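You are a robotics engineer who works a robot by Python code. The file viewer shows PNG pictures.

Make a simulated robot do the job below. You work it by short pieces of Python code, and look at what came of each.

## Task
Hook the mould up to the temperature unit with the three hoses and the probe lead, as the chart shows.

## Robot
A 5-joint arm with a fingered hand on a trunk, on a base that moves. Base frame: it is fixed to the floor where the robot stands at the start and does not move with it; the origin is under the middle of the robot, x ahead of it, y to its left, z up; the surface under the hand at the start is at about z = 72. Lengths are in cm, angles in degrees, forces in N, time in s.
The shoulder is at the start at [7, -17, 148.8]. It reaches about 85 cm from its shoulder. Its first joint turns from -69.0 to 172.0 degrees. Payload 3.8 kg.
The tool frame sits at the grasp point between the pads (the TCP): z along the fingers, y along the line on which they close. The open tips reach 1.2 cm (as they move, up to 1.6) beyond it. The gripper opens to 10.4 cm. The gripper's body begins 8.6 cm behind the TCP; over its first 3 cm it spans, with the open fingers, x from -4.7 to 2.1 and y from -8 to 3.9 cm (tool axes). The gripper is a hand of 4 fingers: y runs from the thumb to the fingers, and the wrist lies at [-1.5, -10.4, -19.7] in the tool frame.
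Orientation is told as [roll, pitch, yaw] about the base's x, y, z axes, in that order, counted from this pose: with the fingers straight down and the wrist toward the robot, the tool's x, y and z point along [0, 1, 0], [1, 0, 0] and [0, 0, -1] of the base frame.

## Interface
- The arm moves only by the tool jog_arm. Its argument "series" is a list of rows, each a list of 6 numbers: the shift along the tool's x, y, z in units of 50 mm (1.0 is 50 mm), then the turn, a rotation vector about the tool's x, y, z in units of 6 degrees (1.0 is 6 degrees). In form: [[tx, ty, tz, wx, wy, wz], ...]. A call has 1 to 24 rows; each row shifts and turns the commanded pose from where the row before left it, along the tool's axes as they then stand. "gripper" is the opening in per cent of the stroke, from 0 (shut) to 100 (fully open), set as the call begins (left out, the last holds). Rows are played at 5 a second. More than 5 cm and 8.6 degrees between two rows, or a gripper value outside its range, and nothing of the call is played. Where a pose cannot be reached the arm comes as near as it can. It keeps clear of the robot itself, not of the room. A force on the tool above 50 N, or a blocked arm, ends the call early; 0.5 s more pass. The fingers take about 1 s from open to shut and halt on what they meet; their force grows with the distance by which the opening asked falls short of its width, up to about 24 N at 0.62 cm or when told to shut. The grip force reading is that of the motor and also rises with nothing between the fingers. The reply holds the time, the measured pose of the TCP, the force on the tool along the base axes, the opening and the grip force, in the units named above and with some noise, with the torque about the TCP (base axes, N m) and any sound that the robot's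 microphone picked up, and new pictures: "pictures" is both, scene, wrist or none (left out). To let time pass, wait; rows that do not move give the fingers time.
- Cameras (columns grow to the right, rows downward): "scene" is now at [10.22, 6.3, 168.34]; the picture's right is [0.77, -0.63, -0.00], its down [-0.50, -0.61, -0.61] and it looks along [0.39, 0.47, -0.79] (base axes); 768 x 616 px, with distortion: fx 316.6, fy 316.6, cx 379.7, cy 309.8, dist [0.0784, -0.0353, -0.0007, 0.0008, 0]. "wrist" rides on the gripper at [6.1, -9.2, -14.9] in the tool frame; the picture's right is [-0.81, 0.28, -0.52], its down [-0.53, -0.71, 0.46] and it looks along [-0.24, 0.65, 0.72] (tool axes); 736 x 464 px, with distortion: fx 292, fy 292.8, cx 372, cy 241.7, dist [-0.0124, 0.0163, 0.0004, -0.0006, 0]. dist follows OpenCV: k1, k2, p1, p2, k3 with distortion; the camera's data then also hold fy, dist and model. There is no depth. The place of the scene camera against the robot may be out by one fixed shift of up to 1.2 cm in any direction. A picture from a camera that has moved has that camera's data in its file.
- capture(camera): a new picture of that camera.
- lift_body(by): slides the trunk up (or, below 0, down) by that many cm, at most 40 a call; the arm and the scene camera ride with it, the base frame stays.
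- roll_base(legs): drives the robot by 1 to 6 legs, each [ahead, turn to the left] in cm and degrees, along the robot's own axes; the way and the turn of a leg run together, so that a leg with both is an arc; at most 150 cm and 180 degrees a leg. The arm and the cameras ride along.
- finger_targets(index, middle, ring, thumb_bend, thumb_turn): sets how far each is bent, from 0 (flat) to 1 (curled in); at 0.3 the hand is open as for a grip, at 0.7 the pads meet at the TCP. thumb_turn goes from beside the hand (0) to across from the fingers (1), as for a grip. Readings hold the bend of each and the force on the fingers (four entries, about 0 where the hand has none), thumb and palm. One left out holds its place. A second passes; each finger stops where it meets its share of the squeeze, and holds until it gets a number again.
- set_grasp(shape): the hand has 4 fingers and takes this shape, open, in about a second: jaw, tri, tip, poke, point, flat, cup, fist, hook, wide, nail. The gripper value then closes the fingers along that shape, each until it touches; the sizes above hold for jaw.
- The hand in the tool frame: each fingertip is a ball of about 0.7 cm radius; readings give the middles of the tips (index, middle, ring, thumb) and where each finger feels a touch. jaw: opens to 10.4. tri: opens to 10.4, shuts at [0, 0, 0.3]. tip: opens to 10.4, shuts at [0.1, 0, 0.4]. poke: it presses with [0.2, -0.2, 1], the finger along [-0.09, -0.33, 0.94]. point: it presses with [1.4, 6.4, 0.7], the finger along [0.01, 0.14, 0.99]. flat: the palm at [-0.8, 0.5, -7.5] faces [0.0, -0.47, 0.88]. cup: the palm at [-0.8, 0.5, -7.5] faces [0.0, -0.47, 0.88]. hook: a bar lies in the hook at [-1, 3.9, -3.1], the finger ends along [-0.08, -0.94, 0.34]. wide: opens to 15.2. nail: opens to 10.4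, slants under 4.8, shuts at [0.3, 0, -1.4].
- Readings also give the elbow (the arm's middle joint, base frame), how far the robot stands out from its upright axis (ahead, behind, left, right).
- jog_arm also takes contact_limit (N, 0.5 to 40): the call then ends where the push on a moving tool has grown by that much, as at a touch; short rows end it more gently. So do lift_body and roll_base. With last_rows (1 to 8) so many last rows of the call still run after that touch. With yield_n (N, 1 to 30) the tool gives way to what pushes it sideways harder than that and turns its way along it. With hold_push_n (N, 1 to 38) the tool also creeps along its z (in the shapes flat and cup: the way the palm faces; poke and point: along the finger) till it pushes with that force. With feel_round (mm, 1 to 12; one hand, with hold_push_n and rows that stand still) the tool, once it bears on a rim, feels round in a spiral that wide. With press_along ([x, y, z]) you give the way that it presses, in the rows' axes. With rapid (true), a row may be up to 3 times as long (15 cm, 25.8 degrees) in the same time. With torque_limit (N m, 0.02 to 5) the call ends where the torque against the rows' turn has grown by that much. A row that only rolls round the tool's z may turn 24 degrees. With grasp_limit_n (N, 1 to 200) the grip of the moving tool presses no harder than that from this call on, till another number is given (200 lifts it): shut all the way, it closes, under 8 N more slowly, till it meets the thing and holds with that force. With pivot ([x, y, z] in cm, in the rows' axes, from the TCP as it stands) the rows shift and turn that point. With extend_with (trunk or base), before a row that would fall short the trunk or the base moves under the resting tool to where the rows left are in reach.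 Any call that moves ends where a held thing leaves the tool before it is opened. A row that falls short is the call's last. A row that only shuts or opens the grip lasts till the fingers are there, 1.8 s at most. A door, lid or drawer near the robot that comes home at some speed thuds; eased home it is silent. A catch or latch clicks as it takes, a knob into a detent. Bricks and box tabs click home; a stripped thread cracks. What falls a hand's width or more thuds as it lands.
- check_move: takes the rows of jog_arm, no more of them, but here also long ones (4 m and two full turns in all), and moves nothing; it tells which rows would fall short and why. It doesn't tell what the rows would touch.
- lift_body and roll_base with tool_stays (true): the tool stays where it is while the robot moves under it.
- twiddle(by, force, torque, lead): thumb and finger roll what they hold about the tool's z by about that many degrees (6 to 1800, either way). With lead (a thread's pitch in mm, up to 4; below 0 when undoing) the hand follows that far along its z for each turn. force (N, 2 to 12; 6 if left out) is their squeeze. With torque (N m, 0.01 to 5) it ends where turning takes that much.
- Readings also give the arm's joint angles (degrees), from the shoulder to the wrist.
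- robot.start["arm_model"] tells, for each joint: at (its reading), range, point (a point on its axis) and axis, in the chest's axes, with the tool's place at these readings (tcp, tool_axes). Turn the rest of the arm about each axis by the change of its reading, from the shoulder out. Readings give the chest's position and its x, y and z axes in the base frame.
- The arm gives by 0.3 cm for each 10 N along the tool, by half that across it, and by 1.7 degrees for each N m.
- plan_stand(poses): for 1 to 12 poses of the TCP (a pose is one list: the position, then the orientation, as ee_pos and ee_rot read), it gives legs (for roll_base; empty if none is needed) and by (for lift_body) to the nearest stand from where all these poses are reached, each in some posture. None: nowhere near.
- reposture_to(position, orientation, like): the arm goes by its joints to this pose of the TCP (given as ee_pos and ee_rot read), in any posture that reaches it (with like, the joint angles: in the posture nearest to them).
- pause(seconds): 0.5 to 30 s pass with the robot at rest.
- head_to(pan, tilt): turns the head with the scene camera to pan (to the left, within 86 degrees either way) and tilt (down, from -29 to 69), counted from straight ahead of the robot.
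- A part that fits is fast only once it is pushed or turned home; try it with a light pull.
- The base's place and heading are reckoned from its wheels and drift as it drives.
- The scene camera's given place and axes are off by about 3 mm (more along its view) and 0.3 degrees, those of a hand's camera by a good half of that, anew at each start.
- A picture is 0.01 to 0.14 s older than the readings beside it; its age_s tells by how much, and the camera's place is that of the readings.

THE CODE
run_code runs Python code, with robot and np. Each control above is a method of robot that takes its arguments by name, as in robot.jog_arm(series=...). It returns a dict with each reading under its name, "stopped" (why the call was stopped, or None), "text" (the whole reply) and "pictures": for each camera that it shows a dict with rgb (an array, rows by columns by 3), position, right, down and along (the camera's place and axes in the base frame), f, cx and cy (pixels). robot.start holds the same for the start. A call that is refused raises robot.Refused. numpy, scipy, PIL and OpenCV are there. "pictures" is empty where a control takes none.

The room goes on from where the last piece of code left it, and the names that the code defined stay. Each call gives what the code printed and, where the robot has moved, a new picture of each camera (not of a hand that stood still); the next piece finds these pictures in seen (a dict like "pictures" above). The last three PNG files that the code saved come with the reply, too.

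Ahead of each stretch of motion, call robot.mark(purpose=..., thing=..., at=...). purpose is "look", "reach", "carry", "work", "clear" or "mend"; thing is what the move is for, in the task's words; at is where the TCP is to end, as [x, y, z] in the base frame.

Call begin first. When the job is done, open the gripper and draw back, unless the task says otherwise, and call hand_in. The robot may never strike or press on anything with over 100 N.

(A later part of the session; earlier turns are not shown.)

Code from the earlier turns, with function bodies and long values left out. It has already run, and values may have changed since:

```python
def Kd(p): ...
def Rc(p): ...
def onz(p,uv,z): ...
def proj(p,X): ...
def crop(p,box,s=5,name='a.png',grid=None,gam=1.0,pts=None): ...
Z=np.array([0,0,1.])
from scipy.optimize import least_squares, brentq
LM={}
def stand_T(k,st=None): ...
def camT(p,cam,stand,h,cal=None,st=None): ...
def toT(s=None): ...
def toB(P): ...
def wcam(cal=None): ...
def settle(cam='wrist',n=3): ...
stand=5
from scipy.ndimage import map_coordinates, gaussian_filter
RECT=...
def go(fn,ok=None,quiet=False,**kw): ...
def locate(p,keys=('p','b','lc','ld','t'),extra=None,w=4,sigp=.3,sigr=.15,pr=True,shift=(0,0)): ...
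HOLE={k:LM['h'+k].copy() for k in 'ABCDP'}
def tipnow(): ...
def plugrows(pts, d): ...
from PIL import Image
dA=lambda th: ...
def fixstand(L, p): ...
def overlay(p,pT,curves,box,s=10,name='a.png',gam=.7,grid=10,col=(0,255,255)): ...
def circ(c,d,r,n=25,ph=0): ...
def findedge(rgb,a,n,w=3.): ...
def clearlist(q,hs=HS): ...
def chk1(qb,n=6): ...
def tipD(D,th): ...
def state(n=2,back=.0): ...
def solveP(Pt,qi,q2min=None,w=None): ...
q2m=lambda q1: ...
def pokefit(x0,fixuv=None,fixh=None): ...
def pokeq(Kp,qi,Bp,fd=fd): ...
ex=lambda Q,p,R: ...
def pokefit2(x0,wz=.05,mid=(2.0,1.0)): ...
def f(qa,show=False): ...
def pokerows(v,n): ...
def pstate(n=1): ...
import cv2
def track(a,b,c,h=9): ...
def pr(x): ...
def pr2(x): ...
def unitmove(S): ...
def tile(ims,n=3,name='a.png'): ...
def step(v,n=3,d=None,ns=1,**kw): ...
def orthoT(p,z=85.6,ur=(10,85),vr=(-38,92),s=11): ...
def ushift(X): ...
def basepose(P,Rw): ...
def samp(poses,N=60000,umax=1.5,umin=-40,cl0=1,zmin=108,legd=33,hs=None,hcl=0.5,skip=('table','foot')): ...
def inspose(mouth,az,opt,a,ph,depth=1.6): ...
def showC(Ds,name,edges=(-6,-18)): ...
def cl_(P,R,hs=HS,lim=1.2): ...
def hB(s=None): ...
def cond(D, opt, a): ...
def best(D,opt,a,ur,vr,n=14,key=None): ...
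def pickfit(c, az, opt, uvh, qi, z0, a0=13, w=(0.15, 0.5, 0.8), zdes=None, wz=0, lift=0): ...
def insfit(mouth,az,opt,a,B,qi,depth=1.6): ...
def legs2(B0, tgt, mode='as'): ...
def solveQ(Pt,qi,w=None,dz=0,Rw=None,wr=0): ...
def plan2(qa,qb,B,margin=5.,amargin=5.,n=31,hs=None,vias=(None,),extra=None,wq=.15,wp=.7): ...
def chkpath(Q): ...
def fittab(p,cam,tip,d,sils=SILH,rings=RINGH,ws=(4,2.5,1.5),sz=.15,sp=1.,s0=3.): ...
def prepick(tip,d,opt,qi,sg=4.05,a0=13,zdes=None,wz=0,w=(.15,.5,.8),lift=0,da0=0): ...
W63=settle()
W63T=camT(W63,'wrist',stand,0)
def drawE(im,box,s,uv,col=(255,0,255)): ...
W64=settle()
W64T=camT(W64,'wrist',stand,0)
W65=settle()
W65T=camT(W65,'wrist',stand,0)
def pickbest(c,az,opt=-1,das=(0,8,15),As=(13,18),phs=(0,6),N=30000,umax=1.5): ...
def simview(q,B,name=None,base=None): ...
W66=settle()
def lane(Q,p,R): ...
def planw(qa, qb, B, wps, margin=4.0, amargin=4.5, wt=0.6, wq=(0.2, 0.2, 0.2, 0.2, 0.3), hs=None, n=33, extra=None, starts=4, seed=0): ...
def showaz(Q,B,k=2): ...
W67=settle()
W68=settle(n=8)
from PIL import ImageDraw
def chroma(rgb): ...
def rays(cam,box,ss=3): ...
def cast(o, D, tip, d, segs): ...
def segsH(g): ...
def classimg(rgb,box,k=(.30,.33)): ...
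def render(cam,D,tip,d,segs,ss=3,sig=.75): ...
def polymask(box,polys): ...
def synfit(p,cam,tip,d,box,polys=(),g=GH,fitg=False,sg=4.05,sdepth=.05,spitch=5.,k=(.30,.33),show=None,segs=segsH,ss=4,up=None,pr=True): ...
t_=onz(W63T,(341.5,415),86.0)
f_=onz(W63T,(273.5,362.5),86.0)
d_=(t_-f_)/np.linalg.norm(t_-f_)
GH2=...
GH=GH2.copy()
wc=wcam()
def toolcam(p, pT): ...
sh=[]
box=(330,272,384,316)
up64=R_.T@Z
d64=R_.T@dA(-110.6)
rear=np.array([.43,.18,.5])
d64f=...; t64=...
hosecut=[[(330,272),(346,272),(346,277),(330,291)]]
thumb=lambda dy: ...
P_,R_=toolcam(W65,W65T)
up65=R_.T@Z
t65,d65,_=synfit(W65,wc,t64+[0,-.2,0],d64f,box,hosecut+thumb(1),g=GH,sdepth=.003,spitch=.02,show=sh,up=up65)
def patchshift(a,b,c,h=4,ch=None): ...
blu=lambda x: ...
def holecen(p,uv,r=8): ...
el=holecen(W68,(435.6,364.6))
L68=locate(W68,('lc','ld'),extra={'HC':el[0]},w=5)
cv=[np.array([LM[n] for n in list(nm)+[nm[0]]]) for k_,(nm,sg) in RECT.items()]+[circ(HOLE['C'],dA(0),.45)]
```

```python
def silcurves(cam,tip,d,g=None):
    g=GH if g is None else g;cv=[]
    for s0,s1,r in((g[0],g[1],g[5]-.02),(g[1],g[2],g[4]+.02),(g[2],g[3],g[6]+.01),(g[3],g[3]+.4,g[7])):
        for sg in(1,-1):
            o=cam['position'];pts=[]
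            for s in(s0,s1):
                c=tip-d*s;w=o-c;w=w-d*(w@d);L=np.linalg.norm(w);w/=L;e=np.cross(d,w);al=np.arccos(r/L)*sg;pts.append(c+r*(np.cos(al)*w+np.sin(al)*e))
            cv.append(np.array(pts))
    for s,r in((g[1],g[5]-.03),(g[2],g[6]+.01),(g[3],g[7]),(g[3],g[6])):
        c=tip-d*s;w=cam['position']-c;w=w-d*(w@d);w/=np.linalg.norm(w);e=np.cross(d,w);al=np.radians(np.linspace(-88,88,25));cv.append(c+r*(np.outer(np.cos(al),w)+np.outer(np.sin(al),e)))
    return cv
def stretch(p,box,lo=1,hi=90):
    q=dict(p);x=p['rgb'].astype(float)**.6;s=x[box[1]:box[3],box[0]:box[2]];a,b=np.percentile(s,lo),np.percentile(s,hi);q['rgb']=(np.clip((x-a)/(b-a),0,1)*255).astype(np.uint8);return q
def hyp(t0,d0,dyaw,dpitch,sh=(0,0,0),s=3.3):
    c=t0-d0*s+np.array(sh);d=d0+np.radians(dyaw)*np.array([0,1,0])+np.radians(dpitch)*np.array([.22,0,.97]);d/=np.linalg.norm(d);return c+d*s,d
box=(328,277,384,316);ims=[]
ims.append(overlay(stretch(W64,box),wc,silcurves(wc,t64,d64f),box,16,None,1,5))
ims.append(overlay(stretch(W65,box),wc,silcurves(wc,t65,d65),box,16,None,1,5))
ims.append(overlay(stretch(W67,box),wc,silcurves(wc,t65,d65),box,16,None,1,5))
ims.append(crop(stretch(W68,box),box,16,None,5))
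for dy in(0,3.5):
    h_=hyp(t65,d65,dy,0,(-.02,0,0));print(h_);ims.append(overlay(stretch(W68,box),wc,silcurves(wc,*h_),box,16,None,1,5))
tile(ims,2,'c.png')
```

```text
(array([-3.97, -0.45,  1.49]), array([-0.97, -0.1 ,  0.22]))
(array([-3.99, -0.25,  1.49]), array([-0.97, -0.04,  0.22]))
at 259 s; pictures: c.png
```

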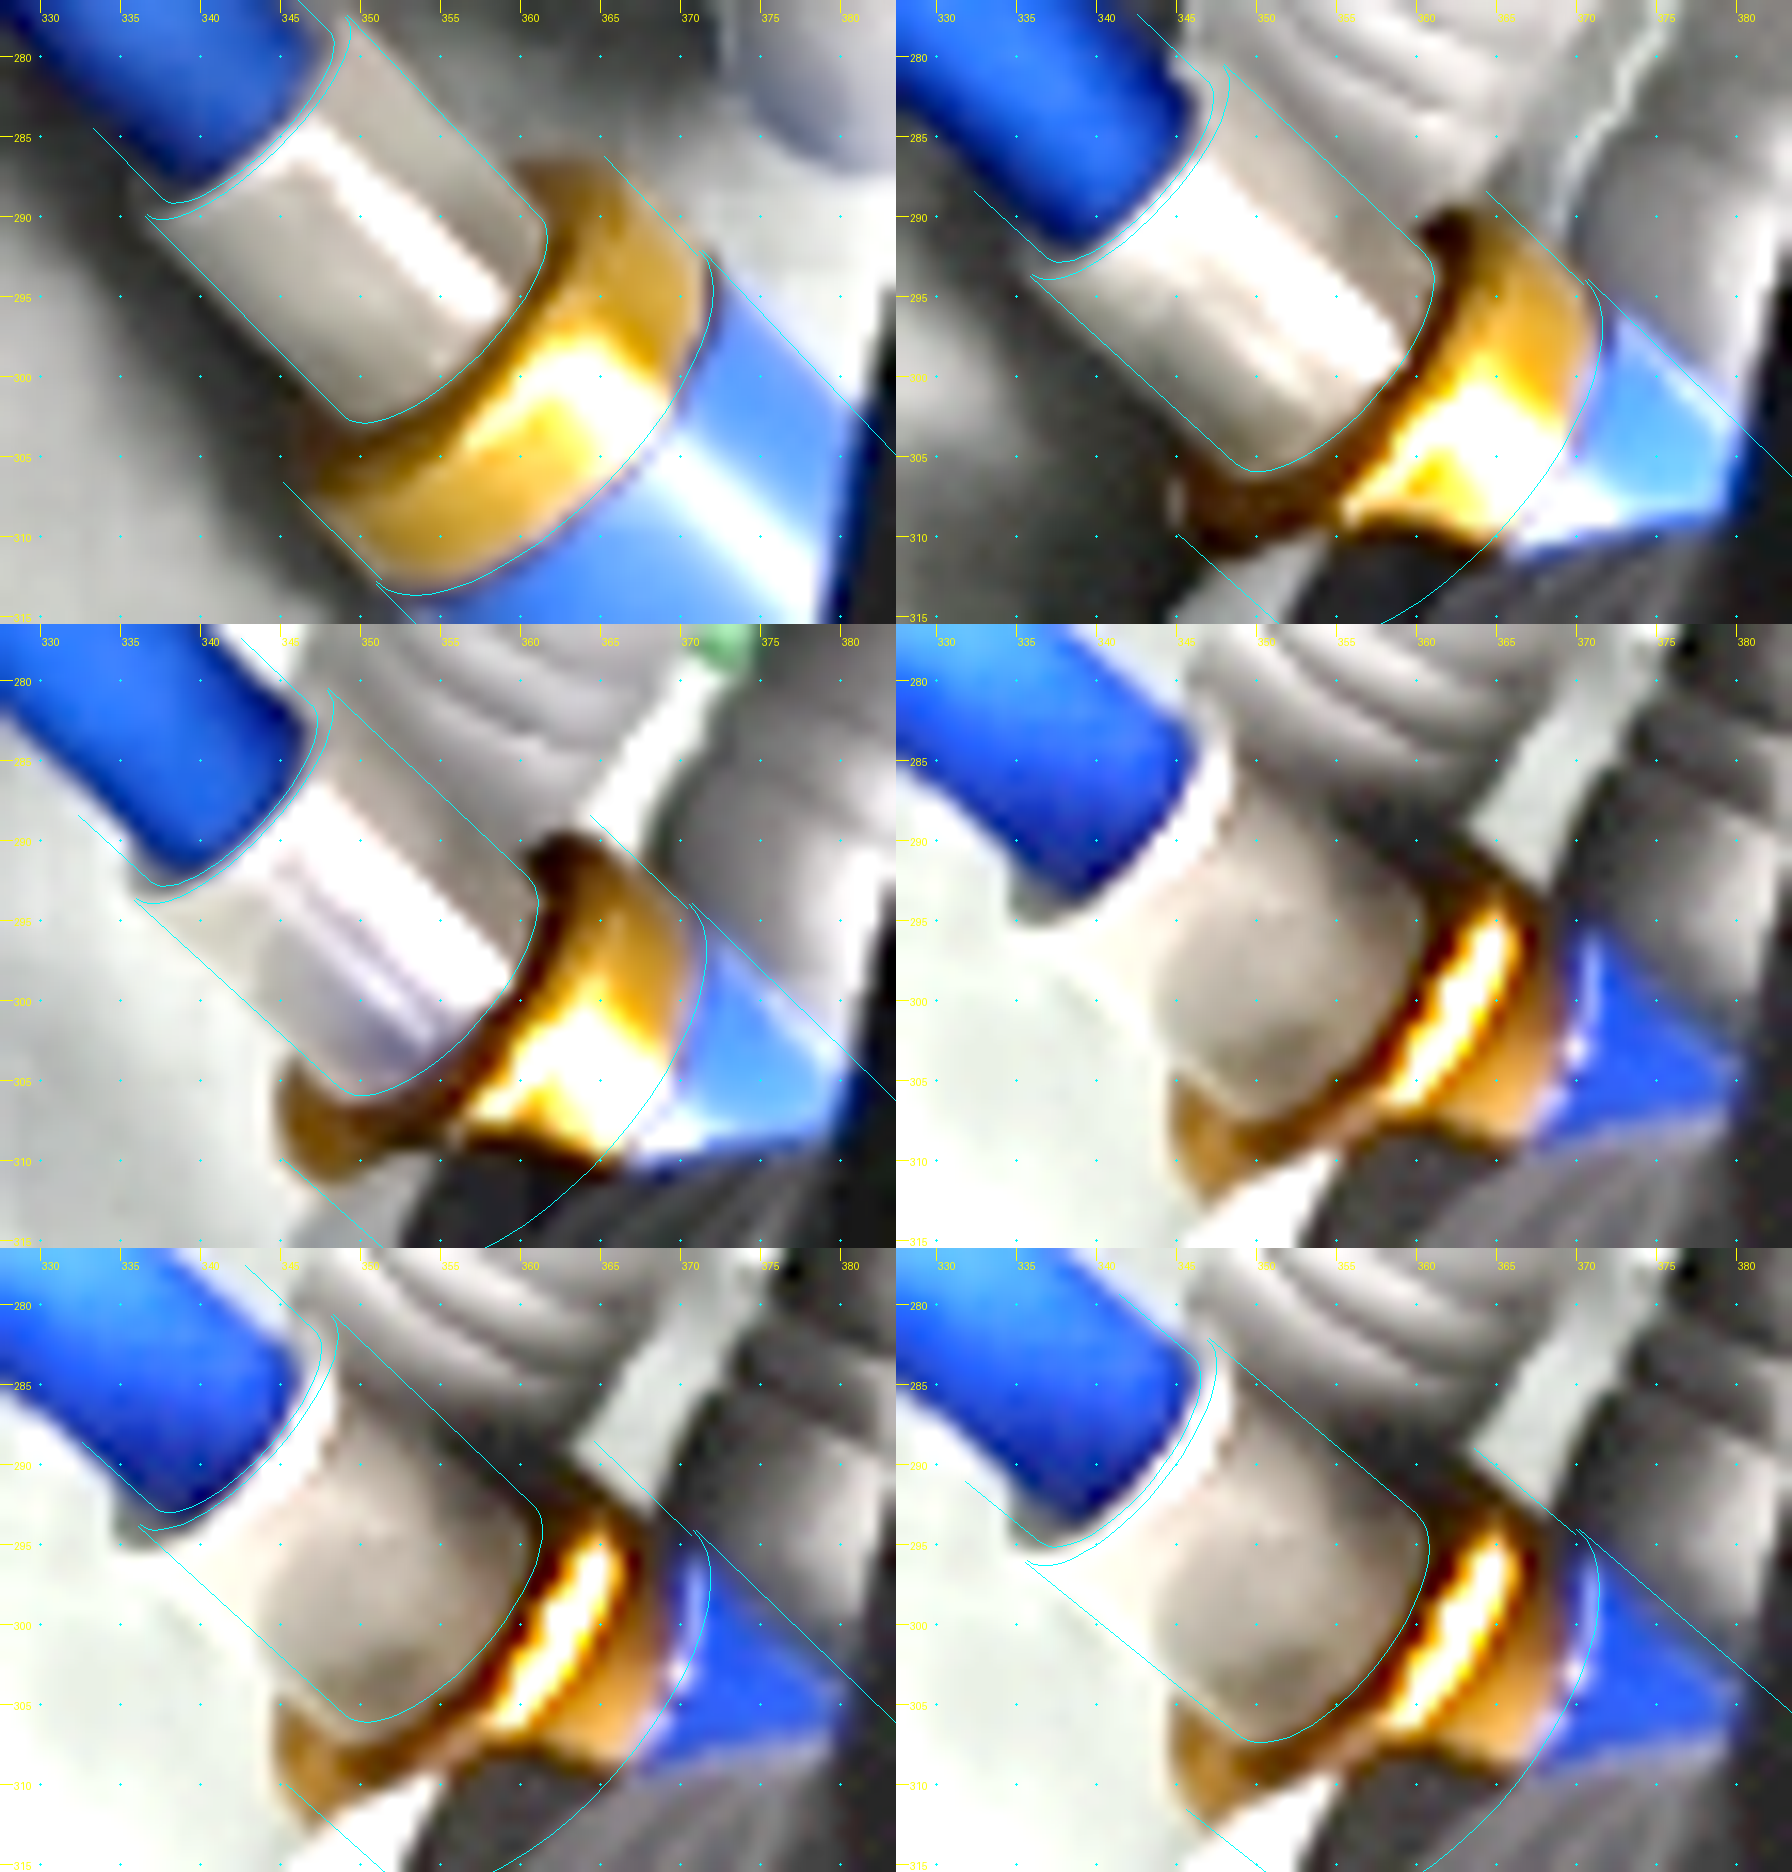

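```python
d_=np.array([-.975,-.062,.212]);HELD=dict(tip=np.array([-4.0,-.35,1.44]),d=d_/np.linalg.norm(d_),opt=-1)
fixstand(L68,W68);print(tipnow())
ux=dA(0);t0_,d0_=tipnow();tg=HOLE['C']+[-1.2,0,0]
rows,qs=plugrows([t0_+(tg-t0_)*np.array(k) for k in((.4,.6,.6),(.8,1,1),(1,1,1))],ux);print(np.round(rows,2),qs[-1])
r=go('jog_arm',series=rows,quiet=True)
W69=settle(n=6);W69T=camT(W69,'wrist',stand,0);print(tipnow())
el=holecen(W69,proj(W69T,HOLE['C']));print(el)
L69=locate(W69,('lc','ld'),extra={'HC':el[0]},w=4);print(tipnow(),tipnow()[0]-HOLE['C'])
i1=overlay(W69,L69,cv,(385,315,495,464),6,None,grid=10)
box=(328,277,384,316);tile([i1,overlay(stretch(W69,box,1,98),wc,silcurves(wc,HELD['tip'],HELD['d']),box,16,None,1,5)],2)
```

```text
stand moved [-0.39 -0.26  0.06]
(array([35.9 , 45.48, 89.35]), array([1.  , 0.  , 0.01]))
[[-0.22  0.01  0.02 -0.25  0.09  0.07]
 [-0.21  0.    0.03 -0.06 -0.    0.01]
 [-0.1  -0.01  0.02 -0.02 -0.    0.  ]] [-52.28  30.66 111.52 -24.68  11.75]
(array([38.58, 45.8 , 89.57]), array([ 1.,  0., -0.]))
((410.6086120605469, 350.4826965332031), (10.512012481689453, 13.91086196899414), 81.68106842041016)
locate 7 shift [-0.08 -0.11  0.11 -0.05  0.04  0.09] rms 0.48 TCP [34.25 45.8  90.22]
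(array([38.48, 45.69, 89.66]), array([ 1.,  0., -0.])) [-1.31 -0.01  0.16]
at 260 s; pictures: scene, wrist, a.png
```

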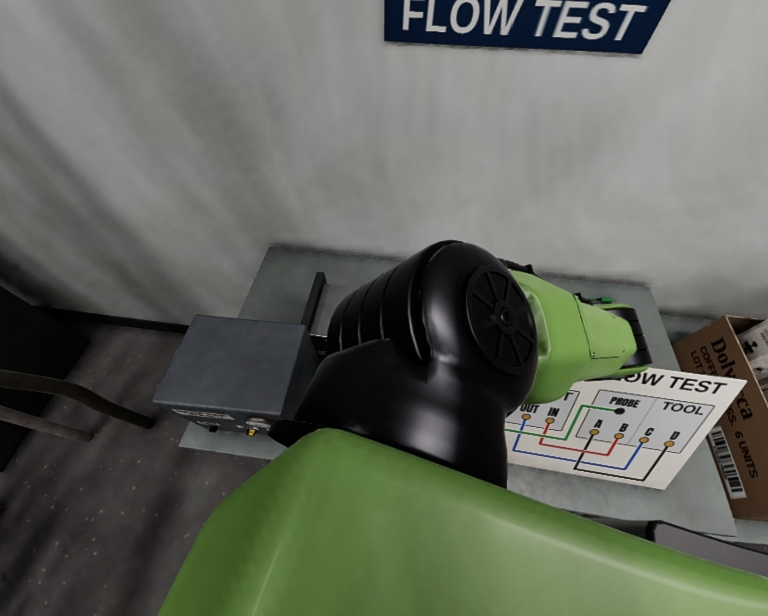

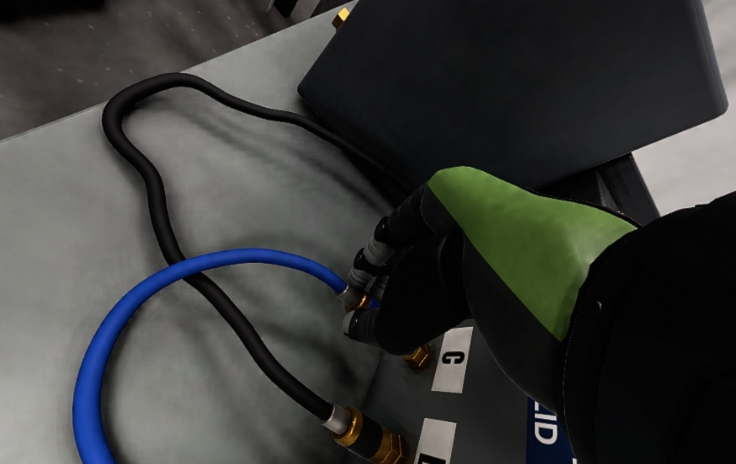

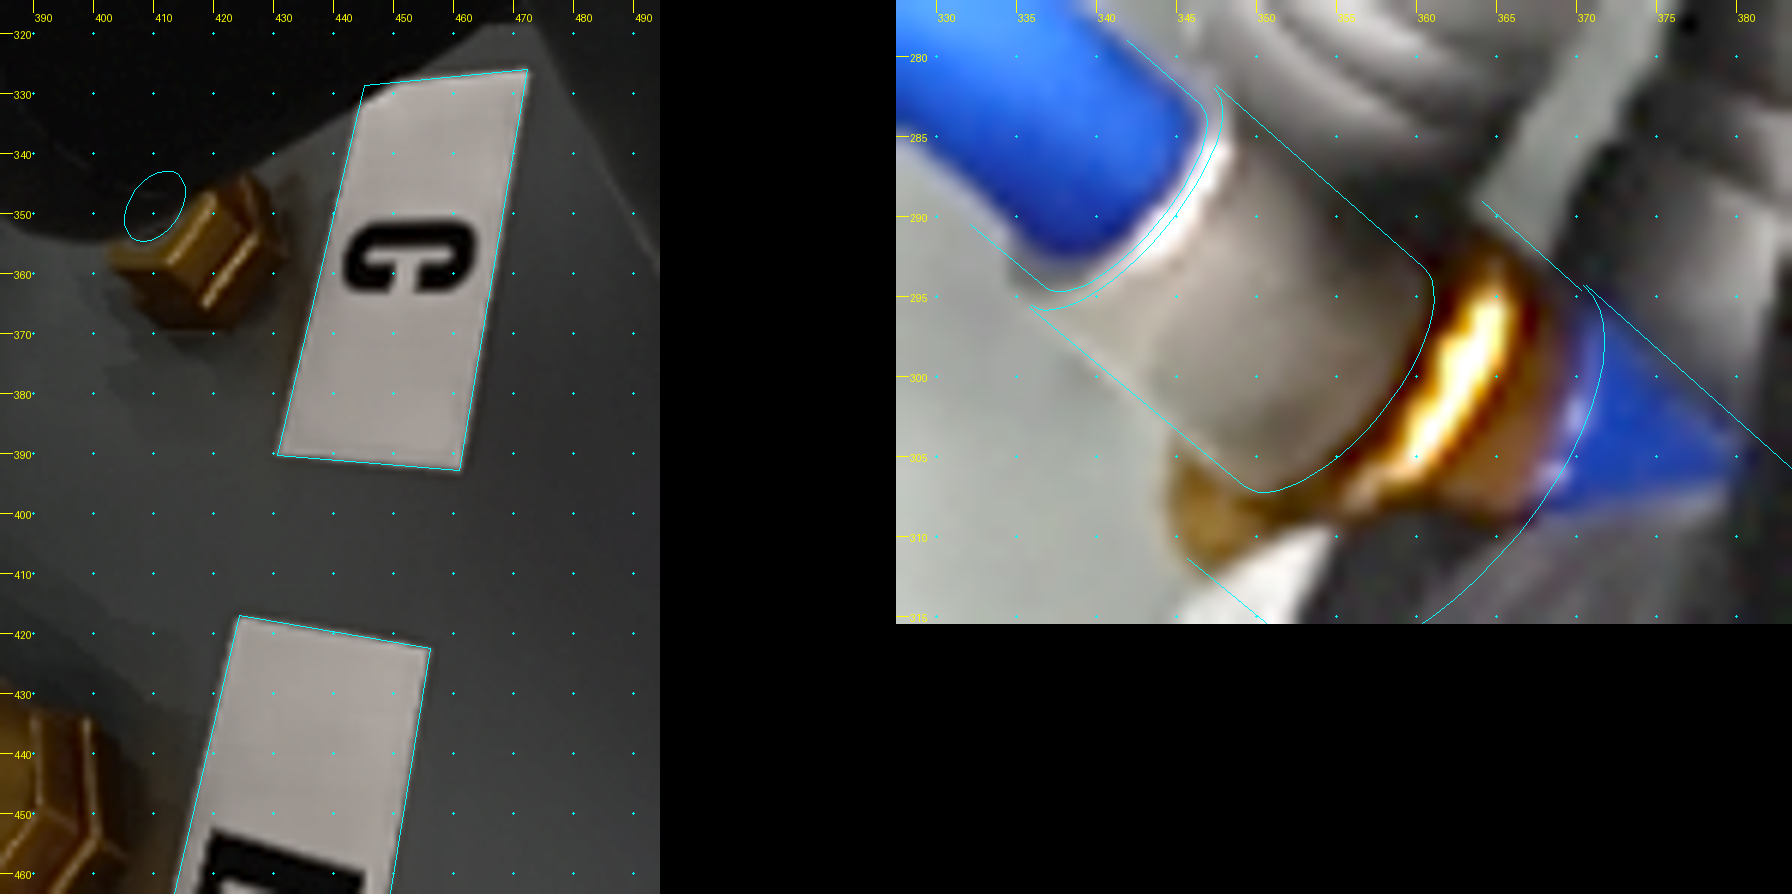

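```python
L69=locate(W69,('lc','ld'),w=4,sigp=.12);t0_,d0_=tipnow();print(t0_-HOLE['C'],d0_)
fixstand(L69,W69)
Pref,Rref=toT();SOCK=HOLE['C'].copy();HIST=[]
robot.mark(purpose='work',thing='blue hose, plug into port C',at=toB(Pref+[2.9,0,0]).round(1).tolist())
H=HOLE['C'];rows,qs=plugrows([H+[x,0,0] for x in(-.8,-.4,-.1,.2,.45)],ux)
r=go('jog_arm',series=rows,contact_limit=3,ok='')
F,M=state(1);W70=settle(n=4);L70=locate(W70,('lc','ld'),w=4,sigp=.12);print(tipnow()[0]-H)
box=(328,277,384,316);tile([overlay(W70,L70,cv,(365,305,475,464),4,None,grid=10),overlay(stretch(W70,box,1,98),wc,silcurves(wc,HELD['tip'],HELD['d']),box,16,None,1,5)],2)
```

```text
locate 6 shift [-0.03 -0.09  0.06 -0.07  0.    0.09] rms 0.16 TCP [34.3  45.82 90.18]
[-1.25  0.01  0.12] [ 1.  0. -0.]
stand moved [-0.04 -0.09  0.05]
[jog_arm] stopped stopped in row 5: the force on the tool changed by as much as was asked; the commanded pose now lies on the row's line, as far along as the tool got; time_s 261.6; ee_pos [24.06, 52.0, 89.94]; ee_rot [-11.9, 3.7, 107.0]; force [0.0, -0.3, -1.0]; torque [0.0, 0.0, 0.0]
finger_gap 1.11; gripper_force 12.2; finger forces [6.3, 5.1, 0.0, 0.0, 10.4, 0.0]
fingertips [[0.94, 0.99, 0.38], [-0.89, 1.01, 0.3], [-2.49, -0.39, -6.52], [0.05, -1.51, 0.31]]
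joint angles [-52.3, 33.1, 0.0, 110.6, 0.0, -23.7, 14.6]; chest position [-6.99, 32.71, 148.05]; 
  >> touch: [[0.81, 0.61, 0.53], [-0.75, 0.65, 0.62], -, [-0.05, -1.02, 0.35]]
  >> joints allow a turn about the tool's z of: [0.0, 0.0]
  >> stopped in row 5: the force on the tool changed by as much as was asked; the commanded pose now lies on the row's line, as far along as the tool got
Traceback (most recent call last):
  File "code215", line 6, in <module>
    r=go('jog_arm',series=rows,contact_limit=3,ok='')
  File "code43", line 8, in go
    if r['stopped'] and not(ok and ok in r['stopped']): raise Halt(r['stopped'])
                                                        ^^^^^^^^^^^^^^^^^^^^^^^^
Halt: stopped in row 5: the force on the tool changed by as much as was asked; the commanded pose now lies on the row's line, as far along as the tool got
at 262 s; pictures: scene, wrist
```

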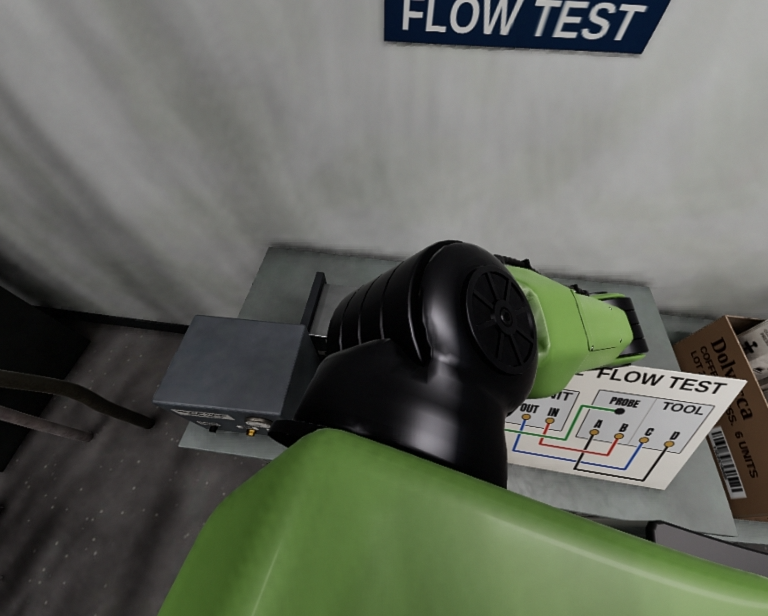

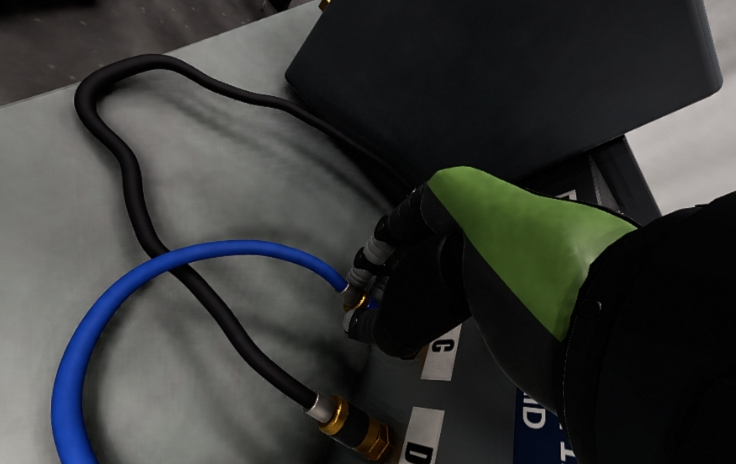

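```python
W70=settle(n=6);print(tipnow()[0]-H);L70=locate(W70,('lc','ld'),w=4,sigp=.12);print(tipnow()[0]-H,L70['obs'].keys())
box=(328,277,384,316);tile([overlay(W70,L70,cv,(365,305,475,464),4,None,grid=10),overlay(stretch(W70,box,1,98),wc,silcurves(wc,HELD['tip'],HELD['d']),box,16,None,1,5),crop(W69,(300,230,400,345),5,None,10,.6),crop(W70,(300,230,400,345),5,None,10,.6)],2)
print('hose end',patchshift(W69,W70,(343,289),5),'ring',patchshift(W69,W70,(364,301),6),'corner',patchshift(W69,W70,(349,306),4))
```

```text
[-0.13 -0.09 -0.01]
locate 4 shift [ 0.15  0.01  0.06 -0.03 -0.06  0.01] rms 0.21 TCP [35.59 45.77 90.11]
[ 0.03 -0.08  0.06] dict_keys(['lcTR', 'lcBR', 'ldTL', 'ldBL'])
hose end (array([ 0.48, -1.75]), 0.31) ring (array([-0.71, -0.39]), 0.42) corner (array([-0.9 , -1.44]), 0.42)
at 262 s; pictures: a.png
```

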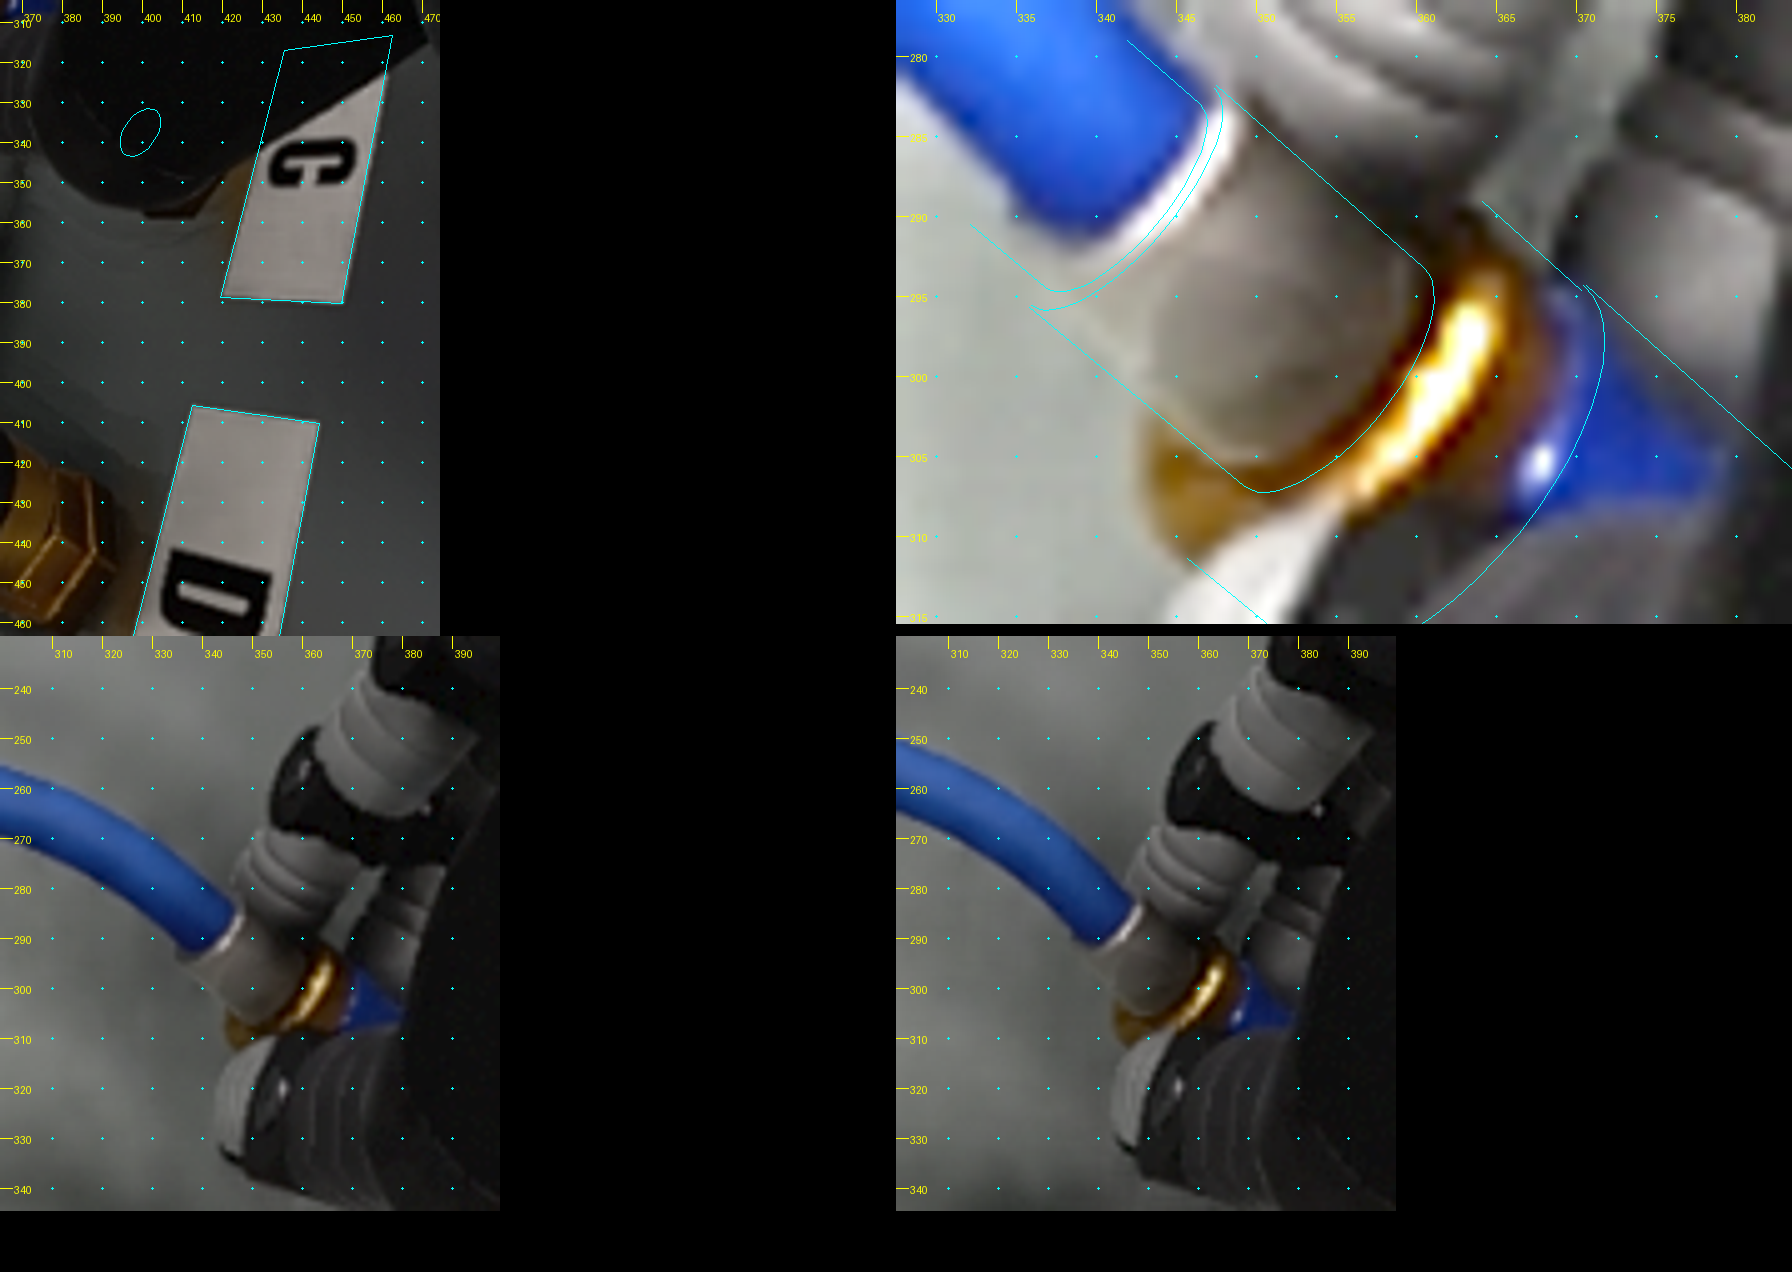

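```python
t_,d_=hyp(HELD['tip'],HELD['d'],-3.4,0,(.08,0,0),s=3.9);print(t_,d_)
overlay(stretch(W70,box,1,98),wc,silcurves(wc,t_,d_),box,16,'b.png',1,5)
HELD=dict(tip=t_,d=d_,opt=-1);fixstand(L70,W70);print(tipnow()[0]-H,tipnow()[1])
def look(n=3,keys=('lc','ld'),sigp=.1):
    W=settle(n=n);L=locate(W,keys,w=3,sigp=sigp,pr=False);fixq=L['P']-(stand_T(stand)[0]@W['P']+stand_T(stand)[1]);t,d=tipnow();print('  seen: tip',(t-SOCK).round(2),'d',d.round(3),'n',len(L['obs']),'vs reading',fixq.round(2));return W,L
F,M=step([.28,0,0],2,d=ux);W71,L71=look()
print('hose end',patchshift(W70,W71,(343,288),5),'ring',patchshift(W70,W71,(363,301),6),'corner',patchshift(W70,W71,(348,305),4))
overlay(stretch(W71,box,1,98),wc,silcurves(wc,t_,d_),box,16,'a.png',1,5)
```

```text
[-3.9  -0.58  1.44] [-0.97 -0.12  0.21]
stand moved [0.16 0.01 0.06]
[-0.05 -0.31  0.06] [ 1.   -0.06  0.  ]
F [-5.2  0.6  0.3] M [-0.01  0.05  0.  ] dTCP [ 1.37 -0.17 -0.03] rot [3.  0.4 3.3] 
   tips [[0.94, 0.99, 0.38], [-0.91, 0.97, 0.3], [0.03, -1.44, 0.25]] ff [ 8.6  5.8  0.   0.1 11.6  0. ] touch [[0.64, 0.7, 0.49], [-0.61, 0.58, 0.74], None, [-0.07, -0.91, 0.42]]
  seen: tip [ 0.09 -0.15  0.11] d [ 1.    0.01 -0.  ] n 4 vs reading [ 0.01 -0.04 -0.06]
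hose end (array([-0.23, -1.09]), 0.23) ring (array([-0.55, -0.99]), 0.25) corner (array([-0.66, -1.1 ]), 0.34)
at 263 s; pictures: scene, wrist, b.png, a.png
```

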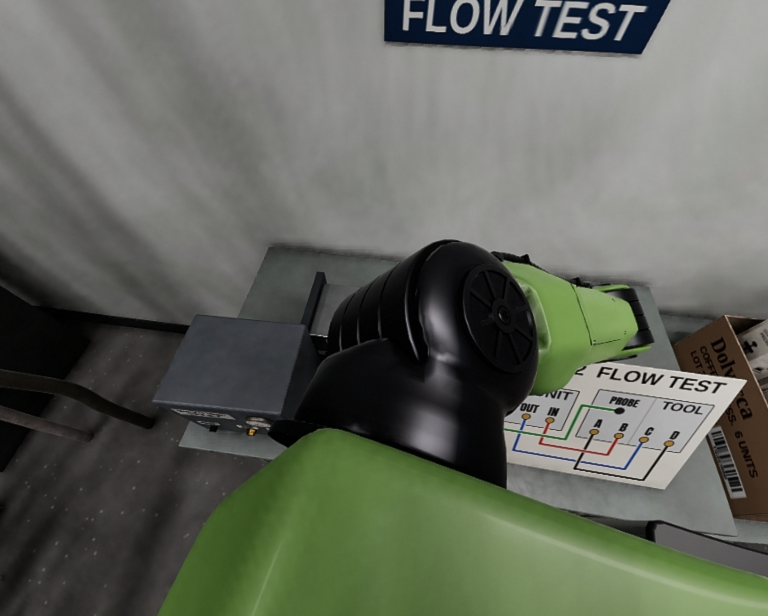

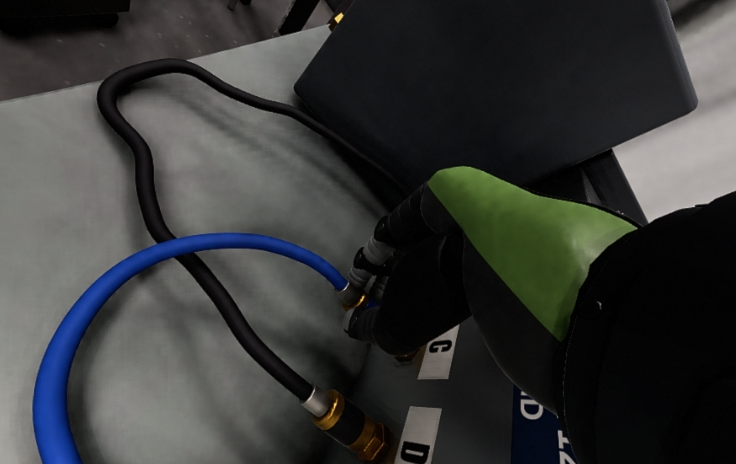

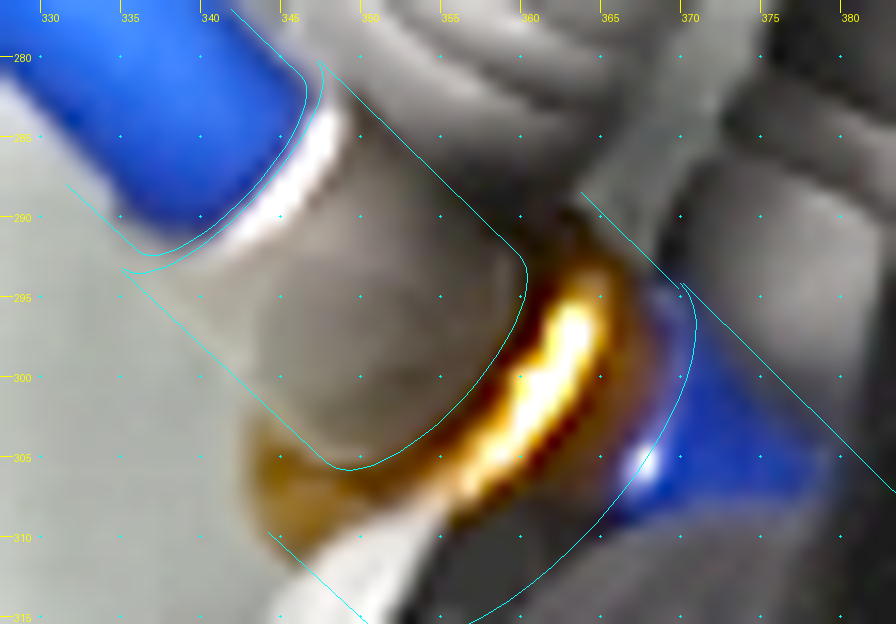

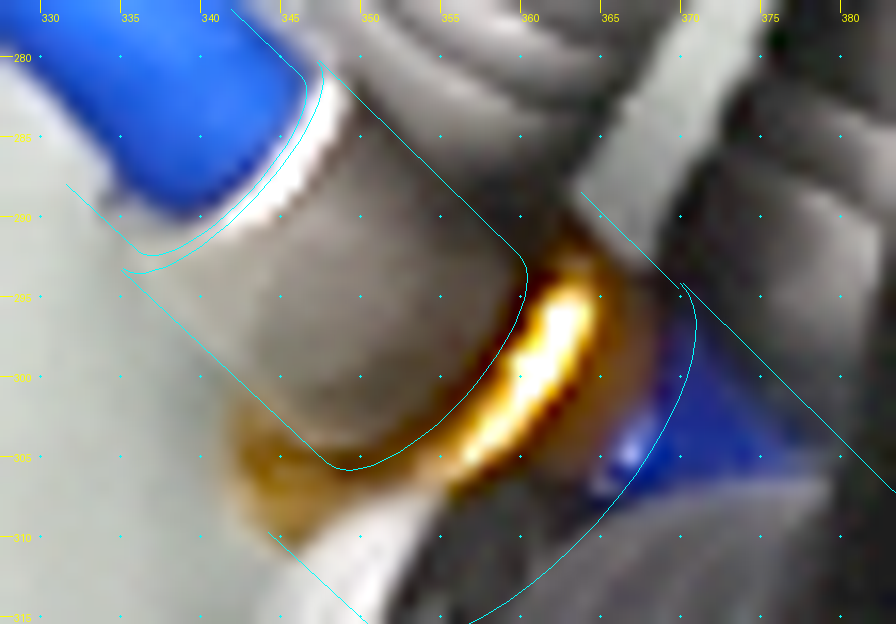

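```python
c_=robot.capture(camera='wrist');print([k for k in c_ if k!='pictures']);print(c_['text'][:600])
c_=robot.check_move(series=[[0]*6]);print([k for k in c_]);print(c_['text'][:400])
```

```text
['stopped', 'text', 'taken']
taken
['stopped', 'text', 'every row is in reach', 'fingertips at the last pose, as now bent (base frame)', 'pictures']
every row is in reach
fingertips at the last pose, as now bent (base frame): [[23.2, 52.5, 89.5], [24.8, 53.1, 89.9], [25.4, 52.0, 97.0], [24.9, 50.6, 89.8]]
at 263 s; pictures: scene, wrist
```

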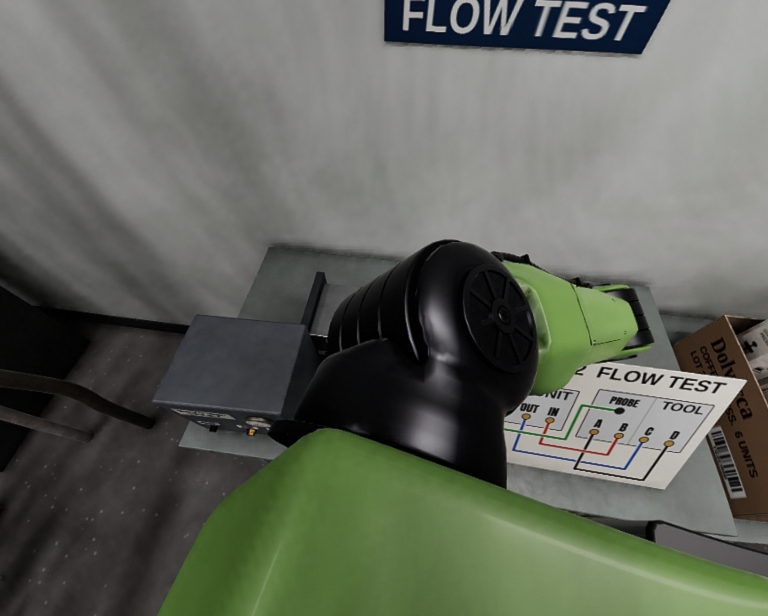

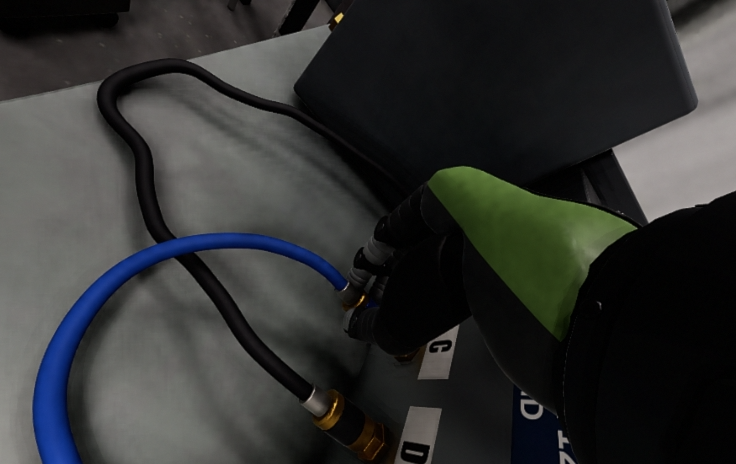

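```python
F,M=step([-.42,0,0],2);W72,L72=look(6)
ims=[]
for dy,sh_ in((-2,.05),(-3.5,.08)):
    h_=hyp(HELD['tip'],HELD['d'],dy,0,(sh_,0.0,0),s=4.2);print(h_);ims.append(overlay(stretch(W72,box,1,98),wc,silcurves(wc,*h_),box,16,None,1,5))
ims+=[crop(stretch(W72,box,1,98),box,16,None,5),crop(stretch(W69,box,1,98),box,16,None,5)]
tile(ims,2)
```

```text
F [-0.  -0.2 -0.3] M [ 0.02 -0.02 -0.01] dTCP [ 1.02 -0.35 -0.05] rot [2.8 0.3 3.2] 
   tips [[0.81, 1.0, 0.39], [-0.91, 0.97, 0.3], [-0.16, -1.4, 0.28]] ff [5.5 4.  0.  0.  8.3 0. ] touch [[0.54, 0.61, 0.53], [-0.7, 0.55, 0.72], None, [-0.1, -0.97, 0.41]]
  seen: tip [-0.2  -0.3   0.14] d [ 1.  0. -0.] n 4 vs reading [-0.06  0.11 -0.12]
(array([-3.83, -0.72,  1.43]), array([-0.97, -0.15,  0.21]))
(array([-3.78, -0.83,  1.43]), array([-0.96, -0.18,  0.21]))
at 264 s; pictures: scene, wrist, a.png
```

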